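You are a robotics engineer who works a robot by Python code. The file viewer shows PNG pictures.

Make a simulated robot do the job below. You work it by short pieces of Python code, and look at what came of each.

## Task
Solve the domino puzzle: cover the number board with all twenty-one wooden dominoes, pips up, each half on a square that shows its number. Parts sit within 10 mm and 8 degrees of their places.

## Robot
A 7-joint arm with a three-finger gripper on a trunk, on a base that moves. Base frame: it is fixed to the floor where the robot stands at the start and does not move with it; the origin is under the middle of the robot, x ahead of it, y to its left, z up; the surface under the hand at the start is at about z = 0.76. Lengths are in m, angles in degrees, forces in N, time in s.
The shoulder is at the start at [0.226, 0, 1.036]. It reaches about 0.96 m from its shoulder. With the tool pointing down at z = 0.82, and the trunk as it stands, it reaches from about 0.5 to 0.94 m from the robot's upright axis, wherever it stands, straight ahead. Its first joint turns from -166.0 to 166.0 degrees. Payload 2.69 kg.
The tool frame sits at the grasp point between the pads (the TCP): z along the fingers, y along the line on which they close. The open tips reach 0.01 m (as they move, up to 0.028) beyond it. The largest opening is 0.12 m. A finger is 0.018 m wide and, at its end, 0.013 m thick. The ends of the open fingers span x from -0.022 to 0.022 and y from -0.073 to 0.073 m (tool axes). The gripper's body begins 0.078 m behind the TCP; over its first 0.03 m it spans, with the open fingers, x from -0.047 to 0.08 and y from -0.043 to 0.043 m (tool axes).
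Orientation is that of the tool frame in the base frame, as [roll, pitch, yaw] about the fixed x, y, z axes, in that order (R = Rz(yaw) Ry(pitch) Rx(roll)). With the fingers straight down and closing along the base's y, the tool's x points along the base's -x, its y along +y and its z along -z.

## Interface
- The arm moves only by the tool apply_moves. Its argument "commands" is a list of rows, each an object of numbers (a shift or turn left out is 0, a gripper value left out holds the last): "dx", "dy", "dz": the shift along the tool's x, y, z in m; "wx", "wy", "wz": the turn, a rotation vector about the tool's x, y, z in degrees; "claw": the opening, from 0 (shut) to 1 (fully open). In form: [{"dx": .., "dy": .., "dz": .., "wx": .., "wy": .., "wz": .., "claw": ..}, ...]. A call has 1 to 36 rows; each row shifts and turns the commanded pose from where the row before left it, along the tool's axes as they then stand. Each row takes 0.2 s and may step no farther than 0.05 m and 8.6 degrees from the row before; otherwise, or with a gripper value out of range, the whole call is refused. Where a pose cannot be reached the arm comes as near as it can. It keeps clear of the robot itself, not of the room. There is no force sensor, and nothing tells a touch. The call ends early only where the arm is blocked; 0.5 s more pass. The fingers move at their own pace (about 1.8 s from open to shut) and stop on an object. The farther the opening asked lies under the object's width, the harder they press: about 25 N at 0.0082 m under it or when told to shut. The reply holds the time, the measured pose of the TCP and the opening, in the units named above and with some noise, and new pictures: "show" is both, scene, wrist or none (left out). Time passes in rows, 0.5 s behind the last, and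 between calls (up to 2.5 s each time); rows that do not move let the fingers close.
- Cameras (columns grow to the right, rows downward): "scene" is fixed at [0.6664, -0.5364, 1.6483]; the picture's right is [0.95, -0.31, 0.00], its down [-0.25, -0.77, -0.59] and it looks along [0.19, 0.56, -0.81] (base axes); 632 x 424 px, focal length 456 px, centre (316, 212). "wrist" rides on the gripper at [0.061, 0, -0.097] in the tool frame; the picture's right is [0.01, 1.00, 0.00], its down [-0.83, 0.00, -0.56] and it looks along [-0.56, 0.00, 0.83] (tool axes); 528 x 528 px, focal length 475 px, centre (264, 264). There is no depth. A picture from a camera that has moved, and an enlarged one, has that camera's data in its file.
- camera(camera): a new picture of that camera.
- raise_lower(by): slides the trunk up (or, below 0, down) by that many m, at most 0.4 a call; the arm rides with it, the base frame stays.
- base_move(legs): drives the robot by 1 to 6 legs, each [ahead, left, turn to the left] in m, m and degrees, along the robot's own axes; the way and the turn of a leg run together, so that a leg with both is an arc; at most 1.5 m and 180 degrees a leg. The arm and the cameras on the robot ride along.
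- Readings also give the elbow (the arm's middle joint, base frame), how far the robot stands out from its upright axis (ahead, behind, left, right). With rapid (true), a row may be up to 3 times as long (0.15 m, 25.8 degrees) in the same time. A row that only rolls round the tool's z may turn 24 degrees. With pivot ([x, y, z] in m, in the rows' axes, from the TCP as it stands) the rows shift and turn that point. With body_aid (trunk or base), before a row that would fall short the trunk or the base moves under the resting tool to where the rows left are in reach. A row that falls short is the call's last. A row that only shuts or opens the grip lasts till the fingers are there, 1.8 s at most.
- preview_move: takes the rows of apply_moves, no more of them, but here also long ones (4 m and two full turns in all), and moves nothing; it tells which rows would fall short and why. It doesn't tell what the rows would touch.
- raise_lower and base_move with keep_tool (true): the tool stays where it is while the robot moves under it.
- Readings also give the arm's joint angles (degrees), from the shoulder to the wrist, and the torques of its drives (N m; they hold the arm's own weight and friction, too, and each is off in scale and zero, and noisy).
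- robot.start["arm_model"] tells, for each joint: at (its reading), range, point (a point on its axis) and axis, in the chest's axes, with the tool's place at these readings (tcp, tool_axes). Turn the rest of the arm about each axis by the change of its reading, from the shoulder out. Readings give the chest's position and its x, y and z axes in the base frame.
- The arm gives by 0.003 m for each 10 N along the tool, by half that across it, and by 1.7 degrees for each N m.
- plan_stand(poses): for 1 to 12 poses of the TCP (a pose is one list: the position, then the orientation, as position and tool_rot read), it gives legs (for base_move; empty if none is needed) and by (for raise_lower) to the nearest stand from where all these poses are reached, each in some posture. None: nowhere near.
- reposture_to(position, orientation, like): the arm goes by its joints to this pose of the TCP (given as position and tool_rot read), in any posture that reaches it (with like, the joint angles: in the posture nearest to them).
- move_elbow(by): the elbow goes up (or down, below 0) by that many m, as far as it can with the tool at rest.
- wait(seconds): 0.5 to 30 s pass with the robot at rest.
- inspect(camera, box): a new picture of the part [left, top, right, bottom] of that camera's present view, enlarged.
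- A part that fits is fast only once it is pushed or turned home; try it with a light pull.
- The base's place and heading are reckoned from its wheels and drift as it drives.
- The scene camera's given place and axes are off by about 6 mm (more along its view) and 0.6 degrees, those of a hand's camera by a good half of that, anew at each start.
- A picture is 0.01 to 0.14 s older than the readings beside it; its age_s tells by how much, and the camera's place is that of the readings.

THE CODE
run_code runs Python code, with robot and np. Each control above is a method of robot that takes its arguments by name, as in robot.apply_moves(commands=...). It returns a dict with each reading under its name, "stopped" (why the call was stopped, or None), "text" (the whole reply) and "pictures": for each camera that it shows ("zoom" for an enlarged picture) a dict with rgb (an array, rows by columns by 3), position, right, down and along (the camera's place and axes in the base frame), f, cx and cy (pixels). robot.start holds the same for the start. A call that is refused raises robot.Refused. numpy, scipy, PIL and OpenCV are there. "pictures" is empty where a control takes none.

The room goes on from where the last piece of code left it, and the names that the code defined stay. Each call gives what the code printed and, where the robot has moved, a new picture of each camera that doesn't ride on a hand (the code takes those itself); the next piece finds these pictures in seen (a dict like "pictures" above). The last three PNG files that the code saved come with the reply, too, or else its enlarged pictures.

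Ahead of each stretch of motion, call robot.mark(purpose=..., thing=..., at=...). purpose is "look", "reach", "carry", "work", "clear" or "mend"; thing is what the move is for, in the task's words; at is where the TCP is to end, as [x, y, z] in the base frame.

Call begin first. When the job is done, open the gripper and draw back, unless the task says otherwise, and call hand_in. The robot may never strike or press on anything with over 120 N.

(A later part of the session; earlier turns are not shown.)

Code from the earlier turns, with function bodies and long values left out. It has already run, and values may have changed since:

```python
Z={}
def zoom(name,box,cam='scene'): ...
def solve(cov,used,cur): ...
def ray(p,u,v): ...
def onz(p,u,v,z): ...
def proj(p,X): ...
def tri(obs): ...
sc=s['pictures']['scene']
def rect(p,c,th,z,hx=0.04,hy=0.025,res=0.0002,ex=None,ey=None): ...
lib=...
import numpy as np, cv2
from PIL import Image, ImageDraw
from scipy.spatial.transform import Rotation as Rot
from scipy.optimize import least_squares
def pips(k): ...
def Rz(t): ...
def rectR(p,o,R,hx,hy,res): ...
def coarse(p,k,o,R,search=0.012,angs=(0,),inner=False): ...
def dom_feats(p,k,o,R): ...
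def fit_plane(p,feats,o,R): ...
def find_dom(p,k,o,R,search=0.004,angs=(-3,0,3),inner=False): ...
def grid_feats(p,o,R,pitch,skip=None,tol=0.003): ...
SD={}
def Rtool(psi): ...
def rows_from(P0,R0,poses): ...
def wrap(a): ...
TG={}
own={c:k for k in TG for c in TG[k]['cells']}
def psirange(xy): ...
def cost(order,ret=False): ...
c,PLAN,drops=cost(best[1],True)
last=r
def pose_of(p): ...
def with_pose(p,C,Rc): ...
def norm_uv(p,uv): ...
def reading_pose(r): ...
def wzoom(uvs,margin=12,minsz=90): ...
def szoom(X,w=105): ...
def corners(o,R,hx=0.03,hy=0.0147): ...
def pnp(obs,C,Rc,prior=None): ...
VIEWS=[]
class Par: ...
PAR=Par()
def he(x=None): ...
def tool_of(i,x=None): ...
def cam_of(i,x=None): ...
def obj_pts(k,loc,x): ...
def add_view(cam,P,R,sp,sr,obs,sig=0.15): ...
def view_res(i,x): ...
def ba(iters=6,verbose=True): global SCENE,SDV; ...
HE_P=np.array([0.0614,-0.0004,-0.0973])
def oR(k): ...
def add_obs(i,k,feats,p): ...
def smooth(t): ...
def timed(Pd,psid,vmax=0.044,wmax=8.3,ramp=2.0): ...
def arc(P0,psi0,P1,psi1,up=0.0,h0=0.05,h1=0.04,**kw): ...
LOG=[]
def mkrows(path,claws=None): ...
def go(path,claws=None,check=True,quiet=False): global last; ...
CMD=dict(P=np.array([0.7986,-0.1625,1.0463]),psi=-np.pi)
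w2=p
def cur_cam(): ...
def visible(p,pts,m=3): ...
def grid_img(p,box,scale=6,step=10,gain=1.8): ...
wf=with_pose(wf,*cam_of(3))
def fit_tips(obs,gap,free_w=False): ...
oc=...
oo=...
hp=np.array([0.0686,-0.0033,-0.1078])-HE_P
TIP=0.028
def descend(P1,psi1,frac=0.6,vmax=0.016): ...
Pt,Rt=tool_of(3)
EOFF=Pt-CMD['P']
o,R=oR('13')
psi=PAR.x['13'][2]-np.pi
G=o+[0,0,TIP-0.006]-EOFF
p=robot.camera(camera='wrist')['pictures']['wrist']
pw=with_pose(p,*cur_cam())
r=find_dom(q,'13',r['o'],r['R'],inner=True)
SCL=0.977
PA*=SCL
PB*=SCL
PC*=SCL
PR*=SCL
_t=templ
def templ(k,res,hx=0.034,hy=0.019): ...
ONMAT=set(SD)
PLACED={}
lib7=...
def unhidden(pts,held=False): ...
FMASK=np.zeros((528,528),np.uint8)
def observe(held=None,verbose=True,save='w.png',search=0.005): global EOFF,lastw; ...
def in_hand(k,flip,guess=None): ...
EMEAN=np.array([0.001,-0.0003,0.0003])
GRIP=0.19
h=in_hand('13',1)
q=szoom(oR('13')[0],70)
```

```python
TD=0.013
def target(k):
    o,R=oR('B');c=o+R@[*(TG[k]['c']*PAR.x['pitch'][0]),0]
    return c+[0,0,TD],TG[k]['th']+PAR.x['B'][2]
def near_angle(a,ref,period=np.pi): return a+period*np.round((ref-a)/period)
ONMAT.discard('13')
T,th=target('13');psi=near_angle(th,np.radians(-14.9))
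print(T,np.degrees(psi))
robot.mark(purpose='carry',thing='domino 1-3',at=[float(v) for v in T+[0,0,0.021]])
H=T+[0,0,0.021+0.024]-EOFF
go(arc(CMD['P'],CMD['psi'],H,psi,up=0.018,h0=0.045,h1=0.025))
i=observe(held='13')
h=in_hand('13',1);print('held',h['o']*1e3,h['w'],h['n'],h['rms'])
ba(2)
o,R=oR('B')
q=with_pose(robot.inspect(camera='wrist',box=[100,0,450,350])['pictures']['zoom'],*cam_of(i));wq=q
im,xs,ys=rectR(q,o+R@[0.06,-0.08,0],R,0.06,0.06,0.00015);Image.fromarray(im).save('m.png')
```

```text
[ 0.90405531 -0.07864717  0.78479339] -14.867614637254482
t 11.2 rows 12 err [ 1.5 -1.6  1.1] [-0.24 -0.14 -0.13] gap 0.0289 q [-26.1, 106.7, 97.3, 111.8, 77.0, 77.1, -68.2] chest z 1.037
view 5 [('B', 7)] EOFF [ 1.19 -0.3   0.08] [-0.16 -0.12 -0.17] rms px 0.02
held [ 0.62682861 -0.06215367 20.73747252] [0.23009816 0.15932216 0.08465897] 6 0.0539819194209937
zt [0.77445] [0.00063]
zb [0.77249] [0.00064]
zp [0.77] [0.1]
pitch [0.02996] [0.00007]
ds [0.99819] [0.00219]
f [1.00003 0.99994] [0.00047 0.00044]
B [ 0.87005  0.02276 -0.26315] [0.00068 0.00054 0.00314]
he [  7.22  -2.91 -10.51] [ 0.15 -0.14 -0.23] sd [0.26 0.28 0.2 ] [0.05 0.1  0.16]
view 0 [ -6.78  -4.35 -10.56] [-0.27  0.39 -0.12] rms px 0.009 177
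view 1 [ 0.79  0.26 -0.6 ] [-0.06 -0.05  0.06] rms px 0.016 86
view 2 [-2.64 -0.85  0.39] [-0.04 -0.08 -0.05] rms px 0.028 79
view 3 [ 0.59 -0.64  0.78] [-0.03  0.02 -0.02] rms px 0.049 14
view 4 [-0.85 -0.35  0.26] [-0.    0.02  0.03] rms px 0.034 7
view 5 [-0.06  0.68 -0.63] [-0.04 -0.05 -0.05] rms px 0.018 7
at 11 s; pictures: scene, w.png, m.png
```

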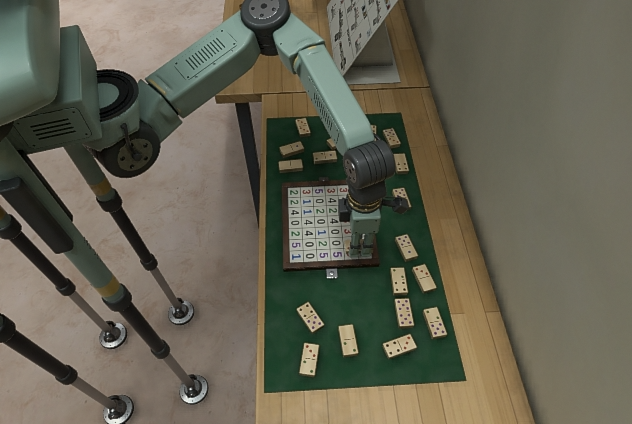

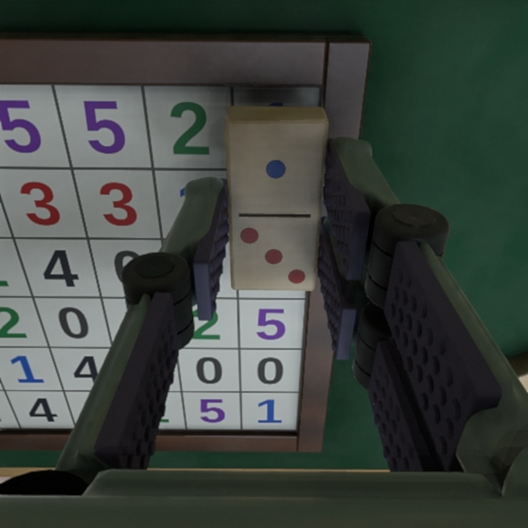

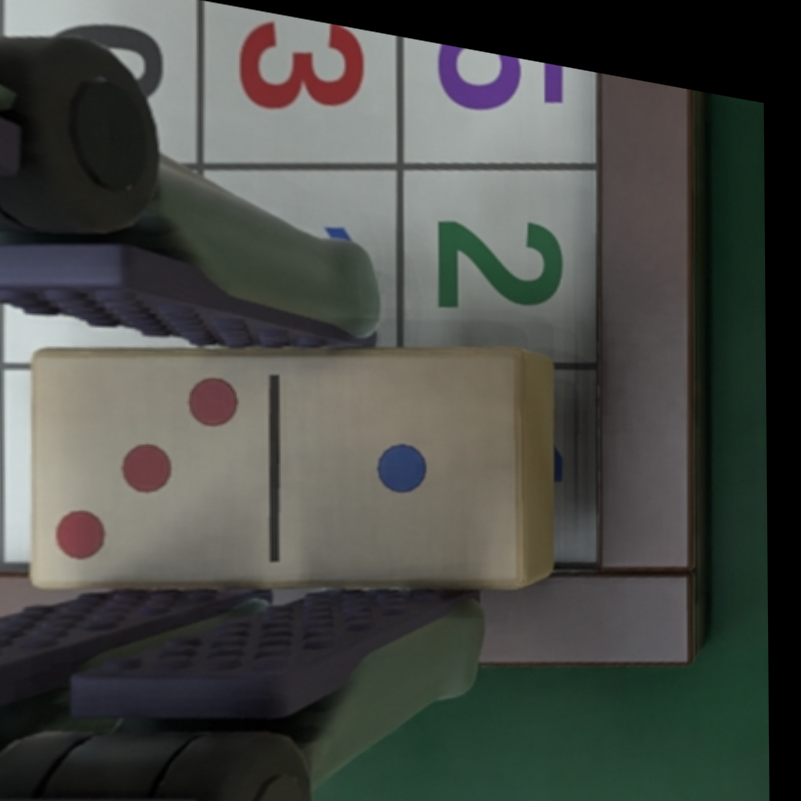

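```python
def held_world(i,h):
    Pt,Rt=tool_of(i);Pd=Pt+Rt@h['o'];Rd=Rt@h['R'];return Pd,np.arctan2(Rd[1,0],Rd[0,0]),Rd
def rel_err(k,Pd,thd):
    T,th=target(k);_,R=oR('B')
    dth=wrap(thd-th) if k[0]!=k[1] else wrap(2*(thd-th))/2
    return R.T@(Pd-T),dth
Pd,thd,Rd=held_world(i,h);e,dth=rel_err('13',Pd,thd);print('hover',e*1e3,np.degrees(dth))
_,RB=oR('B')
G=CMD['P']+RB@(np.array([-0.0002,0.0002,0.0002])-e)
go(descend(G,CMD['psi']-dth,frac=0.4,vmax=0.01))
i=observe(held='13');h=in_hand('13',1)
Pd,thd,Rd=held_world(i,h);e,dth=rel_err('13',Pd,thd);print('down',e*1e3,np.degrees(dth),h['o']*1e3,h['w'])
q=szoom(Pd,70);Image.fromarray(q['rgb']).save('a.png')
zoom('b',[190,70,400,320],'wrist')
```

```text
hover [ 0.26488666  0.67203334 23.33952985] -0.04700489299615261
t 12.6 rows 5 err [ 1.9 -2.   0.2] [-0.22 -0.04 -0.28] gap 0.0289 q [-25.3, 105.1, 99.7, 111.9, 79.3, 75.4, -68.8] chest z 1.0371
view 6 [('B', 6)] EOFF [ 1.38 -1.28  0.82] [-0.14 -0.08 -0.29] rms px 0.03
down [ 0.15604877 -0.83796753  1.15720025] -0.13609300241084824 [ 0.5841662  -0.05747267 20.97237475] [0.27626072 0.13108806 0.09265876]
at 13 s; pictures: scene, w.png, a.png, b.png
```

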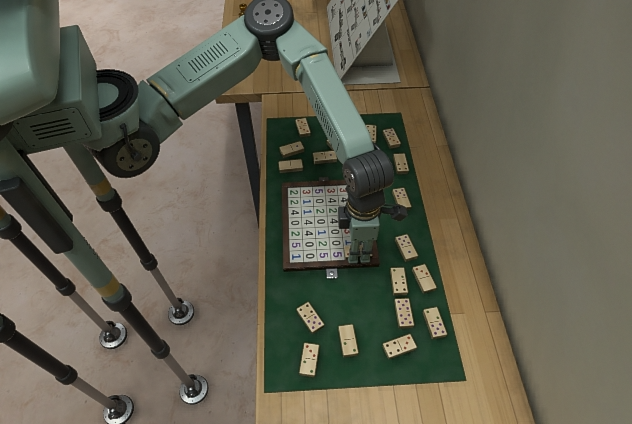

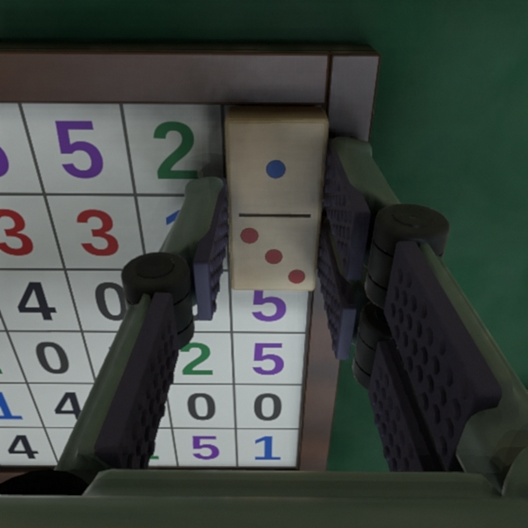

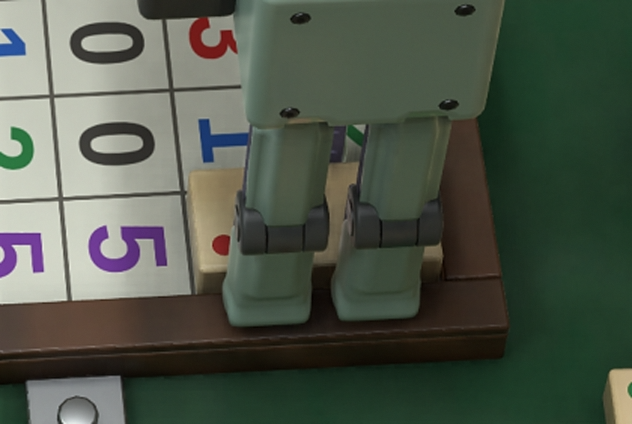

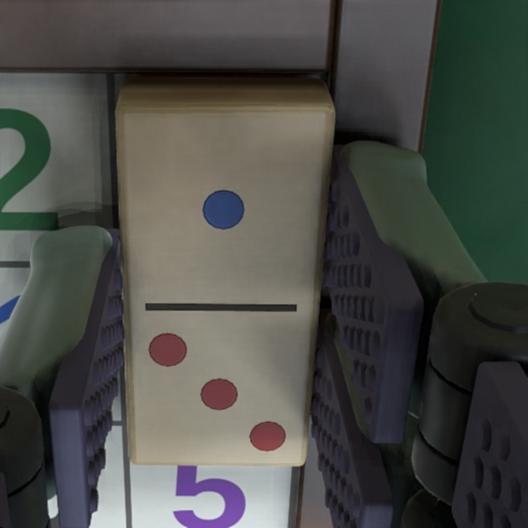

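```python
lib8=r'''
def seg_d(p,a,b):
    t=np.clip((p-a)@(b-a)/((b-a)@(b-a)),0,1);return np.linalg.norm(p-a-t*(b-a))
def poly_d(A,Bq):
    ar,_=cv2.intersectConvexConvex((A*1e3).astype(np.float32),(Bq*1e3).astype(np.float32))
    if ar>0: return -1e-3
    return min(min(seg_d(p,Q[i],Q[(i+1)%4]) for p in P for i in range(4)) for P,Q in((A,Bq),(Bq,A)))
def finger_polys(c,psi,g):
    R=Rtool(psi)
    return [np.array([(c+R@[x,y,0])[:2] for x,y in((-hx,y0),(hx,y0),(hx,y1),(-hx,y1))]) for hx,y0,y1 in((0.009,-g/2-0.013,-g/2),(0.022,g/2,g/2+0.013))]
def pick_clear(k,psi,others,g=0.0383):
    F=finger_polys(oR(k)[0],psi,g)
    obs=[(m,corners(*oR(m),0.0292,0.0143)[:,:2]) for m in others if m!=k]+[('B',corners(*oR('B'),0.105,0.12)[:,:2]),('clamp',corners(*oR('B'),0.012,0.14)[:,:2])]
    return min((round(poly_d(f,Q)*1e3,1),m) for f in F for m,Q in obs)
def arc2(P0,psi0,P1,psi1,up,down,h0,h1,pre=None):
    A=P0+[0,0,up];E=P1+[0,0,down];t=np.linspace(0,1,200)[:,None]
    Pd=(1-t)**3*A+3*(1-t)**2*t*(A+[0,0,h0])+3*(1-t)*t**2*(E+[0,0,h1])+t**3*E
    tt=t[:,0];e=np.cumsum(np.minimum(1,np.minimum(tt,1-tt)/0.12));ps=psi0+(psi1-psi0)*e/e[-1]
    Pd=np.vstack([P0+np.linspace(0,up,20)[:-1,None]*[0,0,1],Pd,E-np.linspace(0,down,20)[1:,None]*[0,0,1]])
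    ps=np.r_[np.full(19,psi0),ps,np.full(19,psi1)]
    return timed(Pd,ps,ramp=2.5)
OPEN=0.32
def name(k): return 'domino %s-%s'%(k[0],k[1])
def release(k,shift=None,opening=OPEN):
    if shift is not None:
        go([(CMD['P']+shift,CMD['psi'])],None,check=False,quiet=True)
    robot.mark(purpose='clear',thing=name(k),at=[float(v) for v in CMD['P']+[0,0,0.02]])
    go([(CMD['P'],CMD['psi'])],opening,check=False)
    T,th=target(k);PLACED[k]=True;PAR.add('p'+k,[T[0],T[1],th],[0.003,0.003,0.05])
def reach(k,a):
    global EOFF
    o,R=oR(k);psi=near_angle(PAR.x[k][2],np.radians(a));EOFF=EMEAN.copy()
    robot.mark(purpose='reach',thing=name(k),at=[float(v) for v in o+[0,0,TIP-0.006]])
    go(arc2(CMD['P'],CMD['psi'],o+[0,0,TIP+0.018]-EOFF,psi,0.016,0.014,0.03,0.035),OPEN)
    return observe()
def grasp(k,i,depth=0.006):
    global HELD
    o,R=oR(k);Pt,Rt=tool_of(i);psit=np.arctan2(Rt[1,0],Rt[0,0])
    psid=near_angle(PAR.x[k][2],psit);flip=int(round(abs(wrap(psid-PAR.x[k][2]))/np.pi))
    d=o-(Pt+Rt@[0,0,TIP-depth])
    print('pick correction',(d*1e3).round(1),round(np.degrees(psid-psit),2),'clear',pick_clear(k,psid,ONMAT))
    assert k in VIEWS[i]['g'] and np.linalg.norm(d[:2])<0.006
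    path=descend(CMD['P']+d,CMD['psi']+psid-psit,vmax=0.014)
    go(path+[path[-1]]*2,[OPEN]*(len(path)+1)+[GRIP])
    ONMAT.discard(k)
    h=in_hand(k,flip);HELD=(k,flip)
    print('in hand',(h['o']*1e3).round(2),h['w'].round(2),h['n'],round(h['rms'],2))
    assert 0.026<last['finger_gap']<0.031 and abs(h['o'][2]-0.0215)<0.003
    return h
'''
exec(lib8)
rem=set(ONMAT)
for k,a,b in PLAN[1:]:
    print(k,pick_clear(k,near_angle(PAR.x[k][2],np.radians(a)),rem),end='; ');rem.discard(k)
print(last['joint torques'])
release('13',RB@np.array([-0.0001,0.0007,-0.001]))
PAR.x['zp'][0]=PAR.x['zb'][0]+TD
h=in_hand('13',1);print('after release',h['o']*1e3,h['w'])
i=observe();print(PAR.x['zp']-PAR.x['zb'])
EMEAN=np.array([0.0012,-0.0005,0.0005])
i=reach('22',-27.5)
```

```text
22 (np.float64(33.3), '44'); 34 (np.float64(8.2), '55'); 55 (np.float64(7.5), '25'); 45 (np.float64(18.2), '23'); 02 (np.float64(25.7), '23'); 25 (np.float64(49.7), '03'); 35 (np.float64(8.5), '44'); 12 (np.float64(12.0), '14'); 03 (np.float64(6.8), '24'); 15 (np.float64(23.3), '24'); 23 (np.float64(161.6), 'clamp'); 14 (np.float64(19.8), '11'); 00 (np.float64(5.6), '01'); 44 (np.float64(36.2), '11'); 05 (np.float64(42.5), 'B'); 24 (np.float64(17.5), 'B'); 33 (np.float64(27.4), '11'); 04 (np.float64(68.6), 'B'); 01 (np.float64(80.0), 'B'); 11 (np.float64(158.9), 'clamp'); [-0.85, 10.23, -7.77, -1.22, 0.12, 0.07, 0.27]
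t 13.6 rows 1 err [1.7 0.1 1. ] [-0.32 -0.02  0.02] gap 0.0379 q [-25.6, 105.0, 99.8, 111.9, 79.3, 75.3, -69.1] chest z 1.037
after release [ 0.38340325  1.47060404 20.11703167] [0.35665208 0.01946324 0.43311188]
view 7 [('p13', 6), ('B', 7)] EOFF [ 1.76 -0.09  0.84] [-0.24 -0.03  0.17] rms px 0.05
[0.01403564]
t 16.1 rows 10 err [ 1.7 -1.1 -0.5] [-0.27 -0.08 -0.03] gap 0.0383 q [-50.0, 101.8, 98.3, 96.1, 78.8, 80.5, -16.5] chest z 1.037
view 8 [('12', 5), ('22', 6)] EOFF [ 1.19 -0.97 -1.03] [-0.18 -0.01 -0.01] rms px 0.05
at 16 s; pictures: scene, w.png
```

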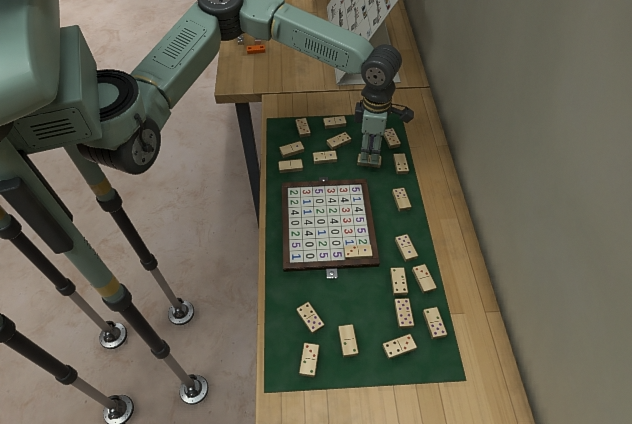

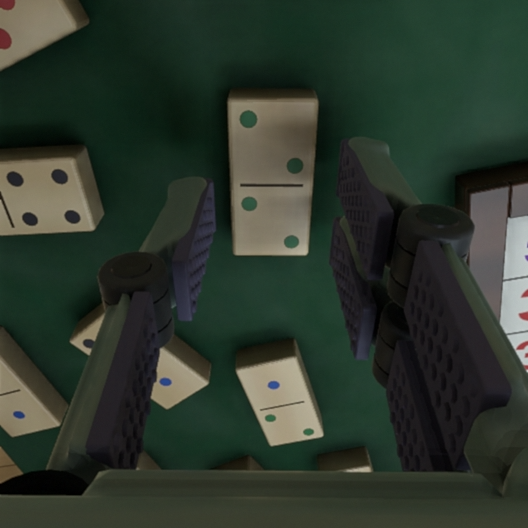

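```python
TD=0.014
def placed_err(k):
    o,R=oR('p'+k);e,d=rel_err(k,o,PAR.x['p'+k][2]);return (e*1e3).round(2),round(float(np.degrees(d)),2)
print(placed_err('13'))
def carry(k,b,h,gap=0.005):
    """to a hover with the domino's underside `gap` above the tops of those already laid"""
    global EOFF
    T,th=target(k);psi=near_angle(th,np.radians(b));EOFF=EMEAN.copy()
    hz=h['o'][2];c=T-Rtool(psi)@np.array([h['o'][0],0,hz])
    robot.mark(purpose='carry',thing=name(k),at=[float(v) for v in c])
    go(arc2(CMD['P'],CMD['psi'],c+[0,0,TD+gap]-EOFF,psi,0.022,0.016,0.035,0.025))
    return check(k)
def check(k):
    i=observe(held=k);h=in_hand(*HELD)
    Pd,thd,Rd=held_world(i,h);e,dth=rel_err(k,Pd,thd)
    print('  %s off its place'%k,(e*1e3).round(2),round(np.degrees(dth),2),'| in hand',(h['o']*1e3).round(2),h['w'].round(2))
    return dict(i=i,h=h,e=e,dth=dth,Pd=Pd)
h=grasp('22',i)
st=carry('22',-14.9,h)
```

```text
(array([ 0.04, -0.43,  0.03]), 0.06)
pick correction [  0.4   0.5 -22.4] -0.04 clear (np.float64(33.3), '44')
t 18.4 rows 6 err [ 1.2 -1.8 -0.5] [-0.32 -0.17  0.11] gap 0.029 q [-49.7, 100.2, 100.1, 96.0, 80.6, 78.8, -16.8] chest z 1.0369
in hand [-0.6   0.   22.76] [ 0.02 -0.22 -0.16] 6 0.05
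t 20.6 rows 9 err [ 1.  -0.6  1.1] [-0.14  0.25 -0.36] gap 0.029 q [-48.6, 108.3, 95.1, 126.0, 77.5, 75.3, -59.6] chest z 1.0366
view 9 [('B', 4)] EOFF [ 0.55 -0.5   1.06] [-0.05  0.14 -0.24] rms px 0.03
  22 off its place [-0.79 -0.24 19.61] -0.11 | in hand [-0.59 -0.01 22.72] [-0.04 -0.19 -0.1 ]
at 21 s; pictures: scene, w.png
```

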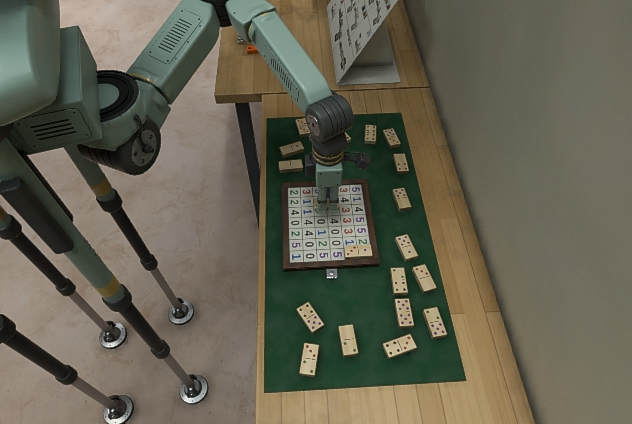

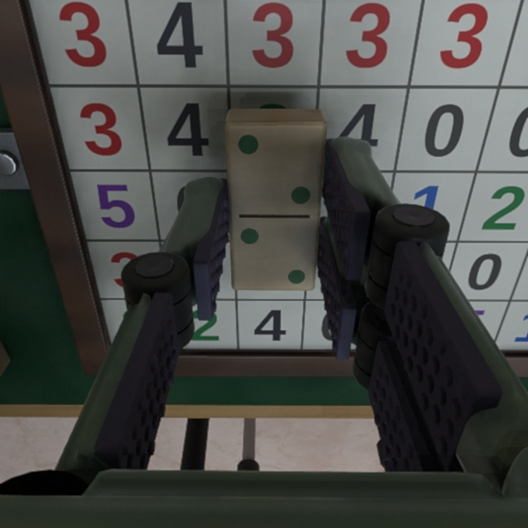

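```python
src=lib[lib.index('def grid_feats'):].replace('col.min()<70','col.min()<35').replace("if g[q].std()/g[q].mean()>0.07","if g[q].std()/g[q].mean()>0.10")
exec(src)
def drop_last_view():
    i=len(VIEWS)-1;VIEWS.pop();PAR.x.pop('v%d'%i);PAR.prior.pop('v%d'%i)
drop_last_view()
st=check('22')
im=Image.fromarray(lastw['rgb']);d=ImageDraw.Draw(im)
for k,(loc,n) in VIEWS[-1]['g'].items():
    for u,v in n*474.6+264: d.ellipse([u-3,v-3,u+3,v+3],outline='red')
im.save('w.png');print(lastw['rgb'][60:80,110:125].mean((0,1)))
```

```text
view 9 [('B', 4)] EOFF [ 0.56 -0.5   1.07] [-0.05  0.14 -0.24] rms px 0.02
  22 off its place [-0.79 -0.24 19.62] -0.11 | in hand [-0.59 -0.01 22.72] [-0.04 -0.19 -0.1 ]
[121.65666667 126.56666667 124.39      ]
at 21 s; pictures: w.png
```

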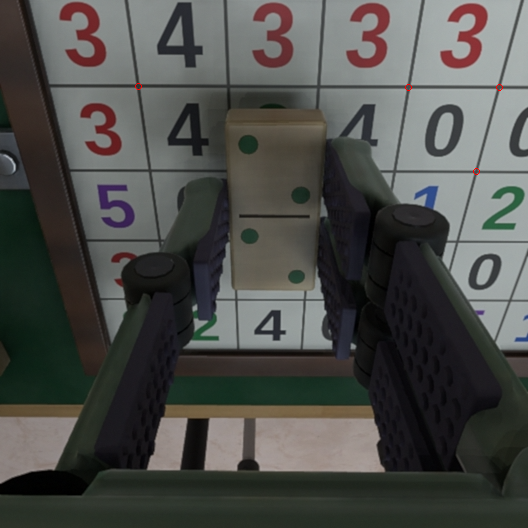

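```python
src=lib7[lib7.index('def observe'):lib7.index('def in_hand')].replace('0.032,0.016) for z in(-0.021,-0.036)','0.0297,0.0148) for z in(-0.0215,-0.0365)').replace('corners(c,R,0.005,0.005)','corners(c,R,0.0045,0.0045)')
exec(src);obs_src=src
drop_last_view();st=check('22')
def lower(k,st,z,aim=(0,0),frac=0.4,vmax=0.01):
    _,RB=oR('B')
    G=CMD['P']+RB@(np.array([aim[0],aim[1],z])-st['e'])
    go(descend(G,CMD['psi']-st['dth'],frac=frac,vmax=vmax))
    return check(k)
st=lower('22',st,0.0002)
```

```text
view 9 [('B', 6)] EOFF [ 0.57 -0.52  1.09] [-0.03  0.15 -0.24] rms px 0.03
  22 off its place [-0.78 -0.24 19.65] -0.11 | in hand [-0.59 -0.01 22.72] [-0.02 -0.19 -0.1 ]
t 21.5 rows 4 err [ 0.8 -0.8 -0. ] [-0.1   0.03 -0.36] gap 0.029 q [-47.9, 107.1, 97.6, 126.0, 80.2, 73.9, -60.3] chest z 1.0367
view 10 [('B', 5)] EOFF [ 1.22 -0.61  1.79] [-0.04  0.1  -0.38] rms px 0.04
  22 off its place [0.73 0.07 1.12] -0.16 | in hand [-0.6  -0.02 22.73] [-0.02 -0.21 -0.1 ]
at 22 s; pictures: scene, w.png
```

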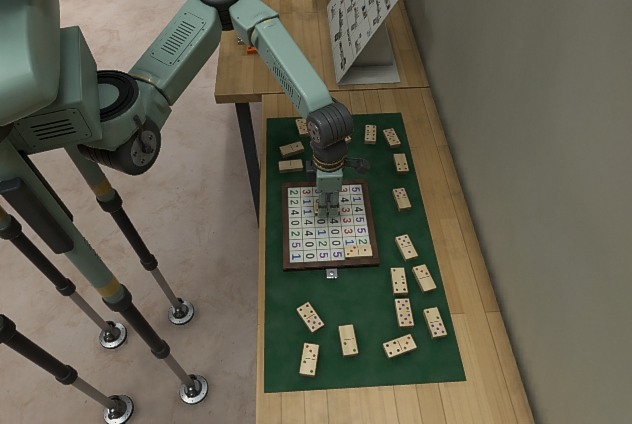

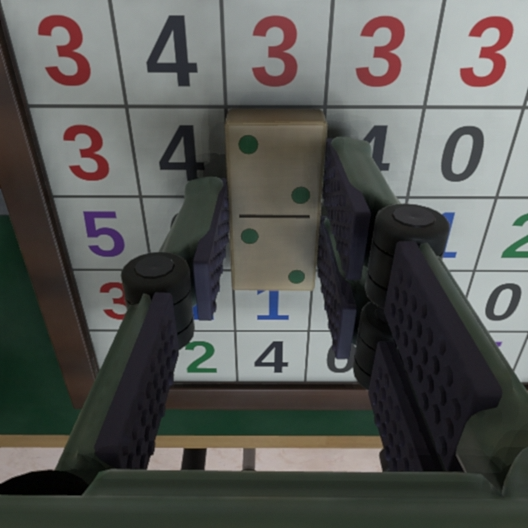

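```python
def let_go(k,st,z=0.0001,aim=(0,0),gain=0.9):
    _,RB=oR('B');d=np.array([aim[0],aim[1],z])-st['e']
    sh_=RB@(d*[gain,gain,1]) if (np.linalg.norm(d[:2])>0.0005 or abs(d[2])>0.0008) else None
    release(k,sh_)
    i=observe(verbose=False);print('  laid',k,placed_err(k),'T %.2f'%((PAR.x['zp'][0]-PAR.x['zb'][0])*1e3),'p'+k in VIEWS[i]['g'])
let_go('22',st)
i=reach('34',1.2)
h=grasp('34',i,depth=0.0065)
st=carry('34',75.1,h)
```

```text
t 22.5 rows 1 err [ 2.  -0.6 -0.5] [-0.03 -0.1   0.04] gap 0.0385 q [-47.7, 107.1, 98.0, 126.1, 80.5, 73.7, -60.9] chest z 1.0366
  laid 22 (array([ 0.72,  0.04, -0.  ]), 0.19) T 14.00 True
t 25.3 rows 12 err [ 1.2 -1.1  0.2] [ 0.1   0.   -0.24] gap 0.0385 q [10.0, 103.3, 103.9, 78.4, 73.9, 79.6, -86.1] chest z 1.0366
view 12 [('55', 10), ('34', 9)] EOFF [ 0.86 -0.85 -0.1 ] [ 0.13  0.01 -0.16] rms px 0.05
pick correction [  0.5   0.4 -23.8] 0.19 clear (np.float64(8.3), '55')
t 27.5 rows 6 err [ 1.1 -1.2  0.7] [ 0.1  -0.1   0.06] gap 0.0287 q [10.2, 101.6, 105.3, 78.5, 75.3, 77.7, -86.9] chest z 1.0366
in hand [ 0.3  -0.02 21.72] [-0.06  0.02 -0.02] 9 0.05
t 30.9 rows 14 err [ 1.4 -1.5  0.4] [-0.04  0.22 -0.29] gap 0.0287 q [-52.7, 108.9, 96.7, 122.6, 77.0, 74.5, -141.8] chest z 1.0373
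view 13 [('B', 9)] EOFF [ 1.15 -1.07 -0.25] [-0.02  0.19 -0.18] rms px 0.03
  34 off its place [-0.06 -0.66 18.18] -0.17 | in hand [ 0.26 -0.06 21.72] [-0.04  0.04 -0.01]
at 31 s; pictures: scene, w.png
```

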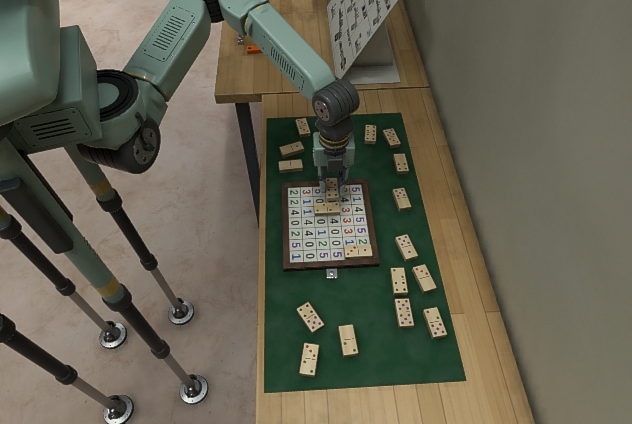

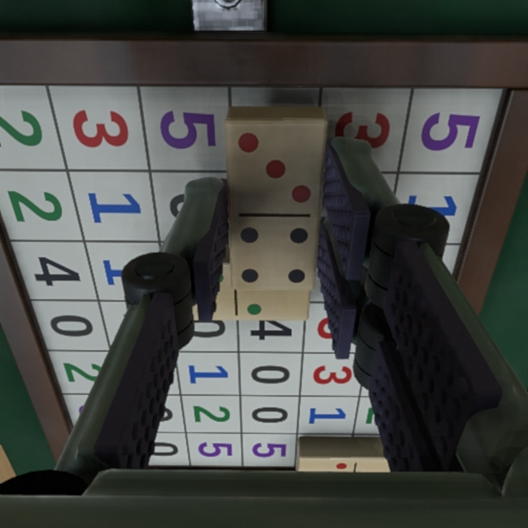

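```python
def finish(k,st,z=0.0,aim=(0,0),gain=1.0):
    """last millimetres: the sideways trim first, then down, then open"""
    _,RB=oR('B');d=np.array([aim[0],aim[1],z])-st['e'];d[:2]*=gain
    w=RB@d;psi=CMD['psi']-st['dth']*0.7
    go([(CMD['P']+w*[1,1,0.4],psi),(CMD['P']+w,psi)],None,check=False,quiet=True)
    release(k)
    i=observe(verbose=False);print('  laid',k,placed_err(k),'T %.2f'%((PAR.x['zp'][0]-PAR.x['zb'][0])*1e3),'p'+k in VIEWS[i]['g'],'rms %.2f'%(np.sqrt(np.mean(view_res(i,PAR.x)**2))*0.1))
st=lower('34',st,0.0025,aim=(0,-0.00015))
assert np.abs(st['e'][:2]).max()<0.0013 and abs(st['h']['o'][2]-h['o'][2])<0.0006
finish('34',st,aim=(0,-0.00015))
i=reach('55',75.0)
h=grasp('55',i,depth=0.0065)
st=carry('55',-14.9,h)
```

```text
t 32.0 rows 4 err [ 1.9 -0.8 -0. ] [-0.04  0.22 -0.46] gap 0.0287 q [-52.2, 107.9, 98.8, 122.6, 78.9, 73.3, -142.1] chest z 1.0373
view 14 [('p22', 4), ('B', 8)] EOFF [ 1.61 -0.66 -0.16] [-0.02  0.18 -0.41] rms px 0.05
  34 off its place [0.36 0.34 2.52] -0.23 | in hand [ 0.24 -0.07 21.75] [-0.03  0.01 -0.01]
t 33.2 rows 1 err [ 2.4 -0.9  0.8] [-0.07  0.12 -0.01] gap 0.0387 q [-52.1, 107.7, 99.1, 122.7, 79.3, 73.1, -142.8] chest z 1.0372
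  laid 34 (array([ 0.24, -0.33,  0.  ]), 0.27) T 14.00 True rms 0.06
t 35.9 rows 11 err [ 0.9 -1.2  0.5] [ 0.15  0.17 -0.18] gap 0.0387 q [1.1, 103.9, 103.4, 82.6, 74.1, 79.1, -155.3] chest z 1.0352
view 16 [('55', 12)] EOFF [ 0.87 -0.61 -0.12] [ 0.11  0.1  -0.17] rms px 0.05
pick correction [  0.4   0.  -23.9] 0.18 clear (np.float64(7.6), '25')
t 38.1 rows 6 err [ 0.4 -0.4 -1.6] [-0.07  0.12  0.15] gap 0.0286 q [1.4, 102.1, 105.0, 82.7, 75.6, 77.1, -156.1] chest z 1.0352
in hand [-0.03 -0.09 21.21] [-0.2  -0.09  0.09] 12 0.05
t 41.6 rows 15 err [ 1.2 -1.  -0.9] [-0.12 -0.07 -0.2 ] gap 0.0286 q [-30.0, 102.3, 92.8, 123.0, 81.0, 81.0, -76.8] chest z 1.0355
view 17 [('B', 7)] EOFF [ 1.2  -0.86 -0.19] [-0.03 -0.   -0.19] rms px 0.02
  55 off its place [ 0.14 -0.26 18.33] -0.28 | in hand [ 0.02 -0.1  21.17] [-0.23 -0.07  0.1 ]
at 42 s; pictures: scene, w.png
```

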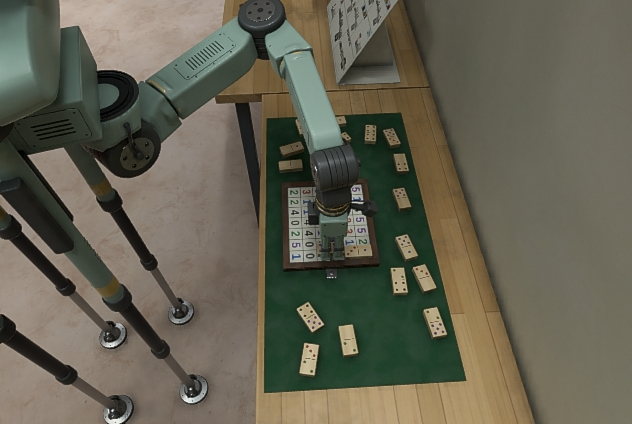

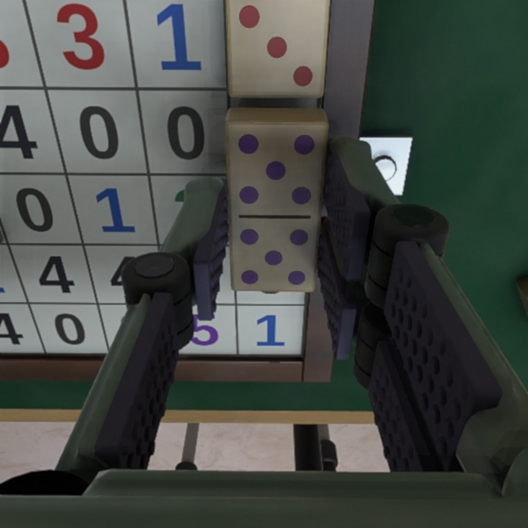

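```python
def lower(k,st,z,aim=(0,0),frac=0.4,vmax=0.01,bias=(-0.0003,-0.0001)):
    _,RB=oR('B')
    G=CMD['P']+RB@(np.array([aim[0]+bias[0],aim[1]+bias[1],z])-st['e'])
    go(descend(G,CMD['psi']-0.5*st['dth'],frac=frac,vmax=vmax),quiet=True)
    return check(k)
def finish(k,st,z=0.0,aim=(0,0),gain=0.9):
    _,RB=oR('B');d=np.array([aim[0],aim[1],z])-st['e'];d[:2]*=gain
    w=RB@d;psi=CMD['psi']
    go([(CMD['P']+w*[1,1,0.4],psi),(CMD['P']+w,psi)],None,check=False,quiet=True)
    release(k)
    i=observe(verbose=False);print('  LAID',k,placed_err(k),'T %.2f'%((PAR.x['zp'][0]-PAR.x['zb'][0])*1e3),'p'+k in VIEWS[i]['g'],'rms %.2f'%(np.sqrt(np.mean(view_res(i,PAR.x)**2))*0.1))
    assert 'p'+k in VIEWS[i]['g'] and np.abs(placed_err(k)[0][:2]).max()<1.8 and np.sqrt(np.mean(view_res(i,PAR.x)**2))*0.1<0.25
def slot(k):
    """room on the four sides (board axes) of the nominal place, and the aim that shares it out"""
    o,R=oR('B');pit=PAR.x['pitch'][0];c=TG[k]['c']*pit;hx,hy=(0.0291,0.01415) if TG[k]['H'] else (0.01415,0.0291)
    room={}
    for ax,sg,dr,dc in((0,-1,0,-1),(0,1,0,1),(1,-1,1,0),(1,1,-1,0)):
        hh=(hx,hy)[ax];lim=[]
        for r_,c_ in TG[k]['cells']:
            n=(r_+dr,c_+dc)
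            if n not in own: lim.append((3,3.5)[ax]*pit+0.0005-sg*c[ax]-hh)
            elif own[n]!=k and own[n] in PLACED:
                Q=(corners(*oR('p'+own[n]),0.0291,0.01415)-o)@R
                lim.append((sg*(Q[:,ax]-c[ax])).min()-hh)
        room[ax,sg]=min(lim) if lim else None
    aim=[]
    for ax in(0,1):
        lo,hi=room[ax,-1],room[ax,1]
        if lo is not None and hi is not None: aim.append((hi-lo)/2)
        elif lo is not None: aim.append(max(0,0.0013-lo))
        elif hi is not None: aim.append(-max(0,0.0013-hi))
        else: aim.append(0)
    print('  room',{a:(None if b is None else round(float(b)*1e3,2)) for a,b in room.items()},'aim',np.round(np.array(aim)*1e3,2))
    return aim
def needs_gap(k): return bool(TG[k]['side']&set(PLACED))
def lay(k,st):
    assert not needs_gap(k)
    aim=slot(k);z0=st['h']['o'][2]
    assert np.abs(st['e'][:2]).max()<0.003 and st['e'][2]>0.016
    st=lower(k,st,0.0025,aim)
    assert np.abs(st['e'][:2]-aim).max()<0.0015 and abs(st['h']['o'][2]-z0)<0.0006 and st['e'][2]<0.0038 and np.abs(st['h']['w']).max()<1.5
    finish(k,st,aim=aim)
PL={k:(a,b) for k,a,b in PLAN}
def fetch(k):
    print('==',k);a,b=PL[k]
    i=reach(k,a);h=grasp(k,i,depth=0.0048 if needs_gap(k) else 0.0063)
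    return carry(k,b,h)
lay('55',st)
st=fetch('45');lay('45',st)
st=fetch('02')
```

```text
room {(0, -1): None, (0, 1): 1.83, (1, -1): 1.35, (1, 1): None} aim [0. 0.]
view 18 [('B', 6)] EOFF [ 1.87 -0.79  0.67] [ 0.05  0.   -0.23] rms px 0.02
  55 off its place [0.34 0.13 3.39] -0.18 | in hand [ 0.03 -0.08 21.15] [-0.19 -0.05  0.1 ]
t 44.1 rows 1 err [ 1.9 -1.5 -0.7] [ 0.07 -0.12 -0.24] gap 0.0379 q [-29.6, 101.2, 95.2, 123.2, 83.4, 79.6, -77.4] chest z 1.0355
  LAID 55 (array([-0.22, -0.15,  0.  ]), -0.16) T 14.00 True rms 0.05
== 45
t 46.7 rows 11 err [ 0.8 -0.7 -0.3] [-0.07 -0.12 -0.06] gap 0.0385 q [-7.5, 99.7, 92.7, 119.8, 83.0, 82.9, -36.4] chest z 1.0355
view 20 [('45', 11)] EOFF [ 0.86 -0.07  0.12] [-0.05 -0.07 -0.06] rms px 0.04
pick correction [  0.3  -0.5 -23.9] 0.08 clear (np.float64(18.3), '23')
t 48.9 rows 6 err [ 1.5 -0.3 -0.7] [ 0.03 -0.1  -0.14] gap 0.0287 q [-7.1, 97.2, 95.2, 119.7, 86.3, 81.9, -36.8] chest z 1.0371
in hand [-0.14 -0.09 21.23] [-0.28 -0.04  0.26] 11 0.04
t 51.4 rows 10 err [ 0.4 -0.5 -1.5] [-0.32 -0.02 -0.01] gap 0.0225 q [-39.7, 95.6, 90.2, 111.6, 84.8, 87.5, 33.2] chest z 1.0371
view 21 [('05', 4), ('B', 3)] EOFF [ 0.65 -0.81 -0.16] [-0.18  0.04  0.  ] rms px 0.02
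Traceback (most recent call last):
  File "code29", line 50, in <module>
    st=fetch('45');lay('45',st)
  File "code29", line 48, in fetch
    return carry(k,b,h)
  File "code24", line 13, in carry
    return check(k)
  File "code24", line 15, in check
    i=observe(held=k);h=in_hand(*HELD)
                        ~~~~~~~^^^^^^^
TypeError: 'NoneType' object is not subscriptable
at 51 s; pictures: scene, w.png
```

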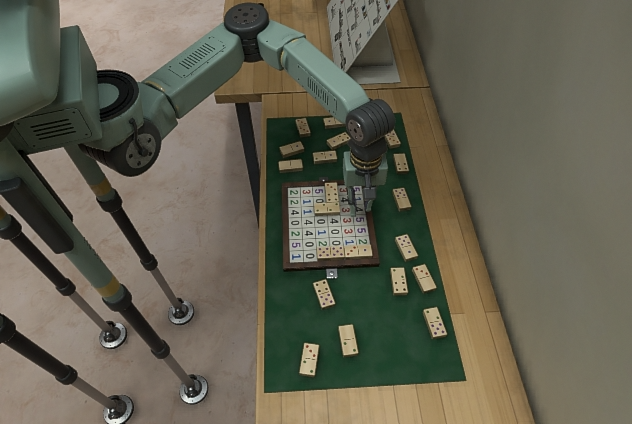

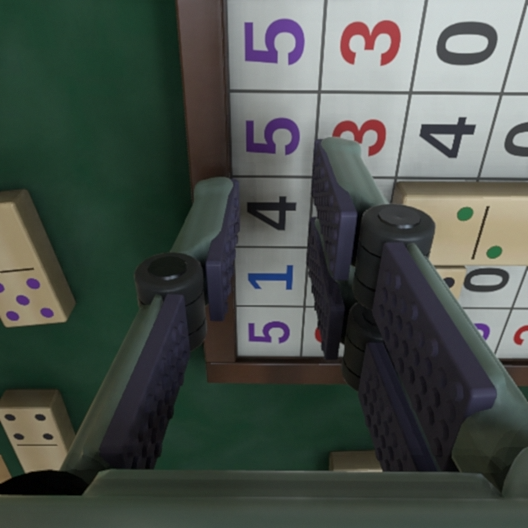

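```python
ssc=with_pose(sc,*SCENE)
X=onz(ssc,322.5,292.5,PAR.x['zt'][0]);q45=szoom(X)
Image.fromarray(q45['rgb']).save('a.png')
r=find_dom(q45,'45',X,Rz(np.radians(-85)),search=0.008,angs=range(-24,25,3))
print(r['o'],np.degrees(r['th']),r['rms'],r['scale'],r['score'],len(r['f']),'was',oR('45')[0],np.degrees(PAR.x['45'][2]))
r45=r
for k in list(ONMAT)+['p'+k for k in PLACED]:
    o,R=oR(k);q=szoom(o);r=find_dom(q,k[-2:],o,R,search=0.002,angs=(0,),inner=True)
    print(k,None if r is None else ((r['o']-o)[:2]*1e3).round(1),end='; ')
print();print(last['text'])
zoom('b',[150,120,400,370],'wrist')
```

```text
[ 0.80310192 -0.14663532  0.77409458] -90.54743530503575 1.8438541468272236e-05 0.999583792668238 0.9108784794807434 11 was [ 0.75991832 -0.18678082  0.77409458] -75.21705996498955
11 [-0.2 -0.2]; 23 [ 0. -0.]; 04 [-0.2 -0.1]; 01 [0. 0.]; 15 [-0.1 -0. ]; 12 [-0.2 -0.1]; 44 None; 02 [-0.  0.]; 35 [-0.1 -0. ]; 14 [-0.2 -0.1]; 05 [0. 0.]; 33 [-0.2 -0.1]; 00 [-0.1 -0.1]; 25 [ 0. -0.]; 03 [0. 0.]; 24 [-0.1 -0.1]; p13 [-0.1 -0. ]; p22 [-0.1 -0. ]; p34 [-0.1  0. ]; p55 [-0.1 -0.1]; 
time_s: 51.4
position: [0.9457, 0.0179, 0.8244]
tool_rot: [-179.9, -0.3, -105.1]
finger_gap: 0.0225
joint angles: [-39.7, 95.6, 90.2, 111.6, 84.8, 87.5, 33.2]
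joint torques: [-0.1, 11.2, -9.08, 0.0, 0.07, -0.03, 0.2]
elbow: [0.802, 0.3481, 1.0734]
joints allow a turn about the tool's z of: [130.0, -210.0]
trunk travel left (down, up): [-0.613, 0.0]
robot x, y, heading: [0.2754, 0.1529, -0.3]
stands out: [0.717, 0.306, 0.306, 0.306]
chest position: [0.4029, 0.1478, 1.0371]
chest axes: [[1.0, -0.0019, 0.0], [0.0019, 1.0, 0.0], [0.0, 0.0, 1.0]]
at 51 s; pictures: a.png, b.png
```

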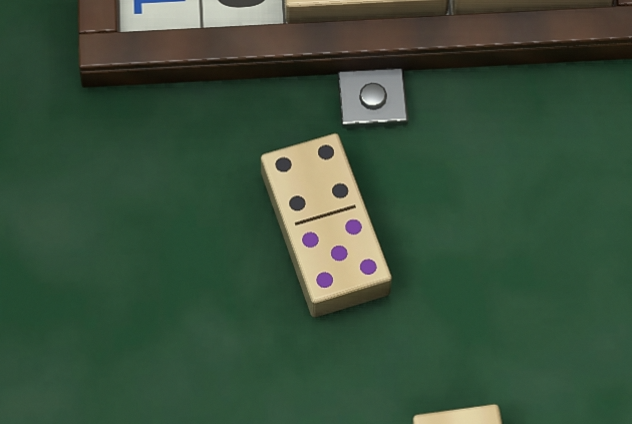

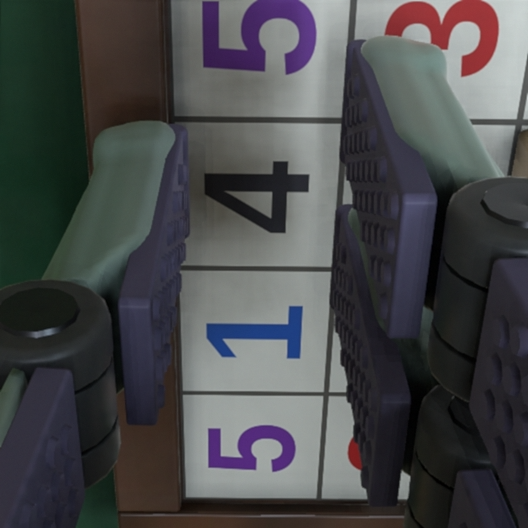

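```python
def relocate(k,o,th,tag):
    old=tag+k;PAR.x[old]=PAR.x[k].copy();PAR.prior[old]=PAR.prior[k]
    for v in VIEWS:
        if k in v['g']: v['g'][old]=v['g'].pop(k)
    PAR.add(k,[o[0],o[1],th],[0.0005,0.0005,0.005]);ONMAT.add(k)
relocate('45',r45['o'],r45['th'],'o')
GRIP=0.165
def reach(k,a,purpose='reach'):
    global EOFF
    o,R=oR(k);psi=near_angle(PAR.x[k][2],np.radians(a));EOFF=EMEAN.copy()
    robot.mark(purpose=purpose,thing=name(k),at=[float(v) for v in o+[0,0,TIP-0.007]])
    go(arc2(CMD['P'],CMD['psi'],o+[0,0,TIP+0.018]-EOFF,psi,0.016 if purpose=='reach' else 0.002,0.014,0.03,0.035),OPEN)
    return observe()
EMEAN=np.array([0.0010,-0.0007,0.0])
i=reach('45',-90.5,'mend')
h=grasp('45',i,depth=0.008)
Image.fromarray(h['q']['rgb']).save('b.png')
Image.fromarray(szoom(oR('45')[0],70)['rgb']).save('a.png')
```

```text
t 53.7 rows 9 err [ 0.8 -0.3  0. ] [-0.2   0.1  -0.25] gap 0.0384 q [-15.8, 97.8, 91.9, 119.9, 84.3, 84.3, -13.0] chest z 1.0382
view 22 [('45', 11), ('p13', 4), ('B', 5)] EOFF [ 1.09 -1.02 -0.03] [-0.16  0.   -0.25] rms px 0.05
pick correction [  0.    0.4 -26. ] 0.27 clear (np.float64(24.6), 'clamp')
t 55.5 rows 6 err [ 1.4 -1.  -0.1] [-0.1  -0.1  -0.23] gap 0.0287 q [-15.5, 96.1, 95.0, 119.9, 87.2, 82.5, -13.8] chest z 1.0382
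in hand [-0.02 -0.09 20.35] [ 0.04 -0.15  0.06] 11 0.05
at 56 s; pictures: scene, w.png, b.png, a.png
```

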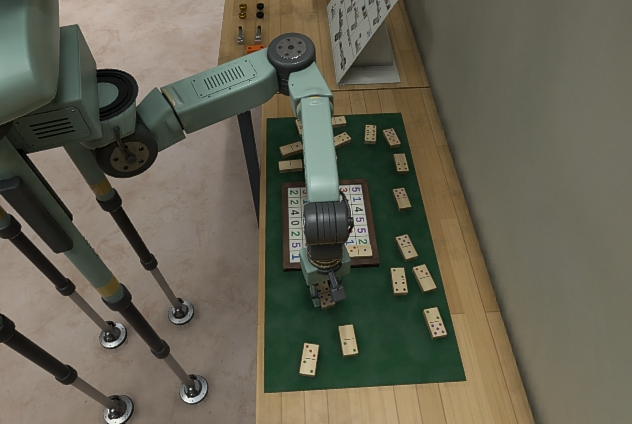

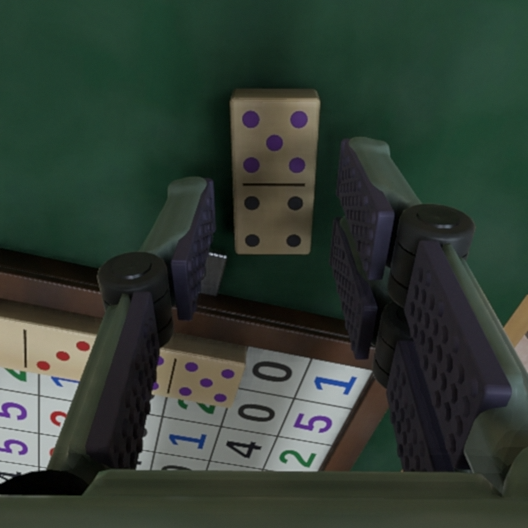

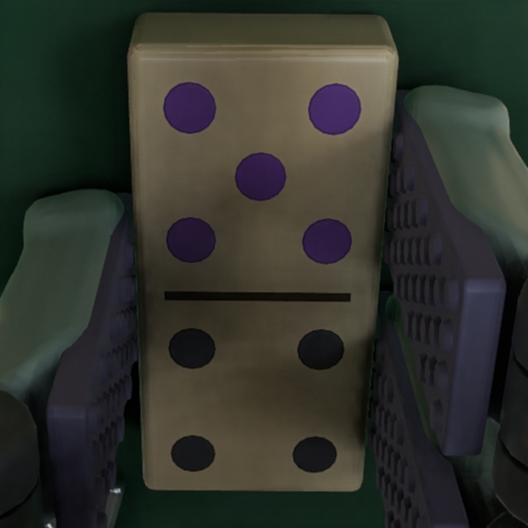

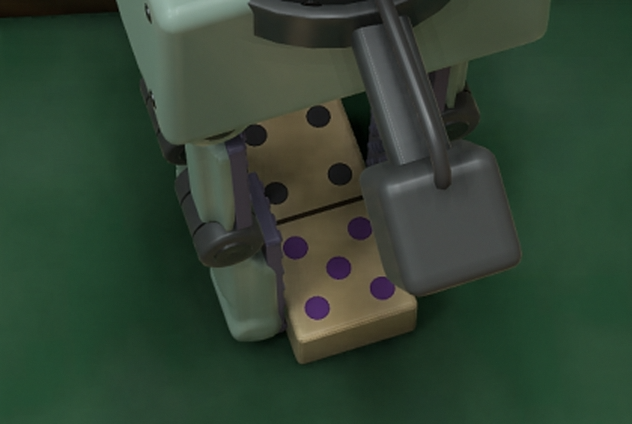

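```python
def arc2(P0,psi0,P1,psi1,up,down,h0,h1,**kw):
    A=P0+[0,0,up];E=P1+[0,0,down];t=np.linspace(0,1,200)[:,None]
    Pd=(1-t)**3*A+3*(1-t)**2*t*(A+[0,0,h0])+3*(1-t)*t**2*(E+[0,0,h1])+t**3*E
    tt=t[:,0];e=np.cumsum(np.minimum(1,np.minimum(tt,1-tt)/0.12));ps=psi0+(psi1-psi0)*e/e[-1]
    Pd=np.vstack([P0+np.linspace(0,up,20)[:-1,None]*[0,0,1],Pd,E-np.linspace(0,down,20)[1:,None]*[0,0,1]])
    ps=np.r_[np.full(19,psi0),ps,np.full(19,psi1)]
    kw.setdefault('ramp',2.5)
    return timed(Pd,ps,**kw)
def carry(k,b,h,gap=0.005):
    global EOFF
    T,th=target(k);psi=near_angle(th,np.radians(b));EOFF=EMEAN.copy()
    hz=h['o'][2];c=T-Rtool(psi)@np.array([h['o'][0],0,hz])
    robot.mark(purpose='carry',thing=name(k),at=[float(v) for v in c])
    go(arc2(CMD['P'],CMD['psi'],c+[0,0,TD+gap]-EOFF,psi,0.032,0.016,0.04,0.02,vmax=0.034,ramp=3.0),GRIP)
    assert last['finger_gap']>0.026,'lost'
    return check(k)
st=carry('45',-104.9,h)
lay('45',st)
```

```text
t 58.4 rows 12 err [ 1.5 -0.6  1.5] [-0.08 -0.29  0.  ] gap 0.0287 q [-39.6, 95.5, 90.0, 111.5, 85.1, 87.8, 33.2] chest z 1.0361
view 23 [('04', 4), ('05', 4), ('B', 4)] EOFF [ 1.52 -0.89  0.52] [-0.08 -0.21  0.01] rms px 0.03
  45 off its place [ 0.78 -0.06 19.46] -0.03 | in hand [-0.04 -0.12 20.4 ] [ 0.03 -0.16  0.04]
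  room {(0, -1): None, (0, 1): 1.35, (1, -1): None, (1, 1): None} aim [0. 0.]
view 24 [('B', 2)] EOFF [ 1.02 -0.52  0.59] [-0.07 -0.14 -0.  ] rms px 0.01
  45 off its place [-0.87  0.11  2.58] -0.03 | in hand [-0.03 -0.14 20.41] [ 0.05 -0.16  0.04]
t 61.5 rows 1 err [ 1.1 -1.1 -0.4] [0.03 0.1  0.09] gap 0.0379 q [-39.4, 94.2, 92.1, 111.5, 86.7, 86.6, 33.0] chest z 1.0361
  LAID 45 (array([-0.1 , -0.24,  0.  ]), 0.08) T 14.00 True rms 0.03
at 62 s; pictures: scene, w.png
```

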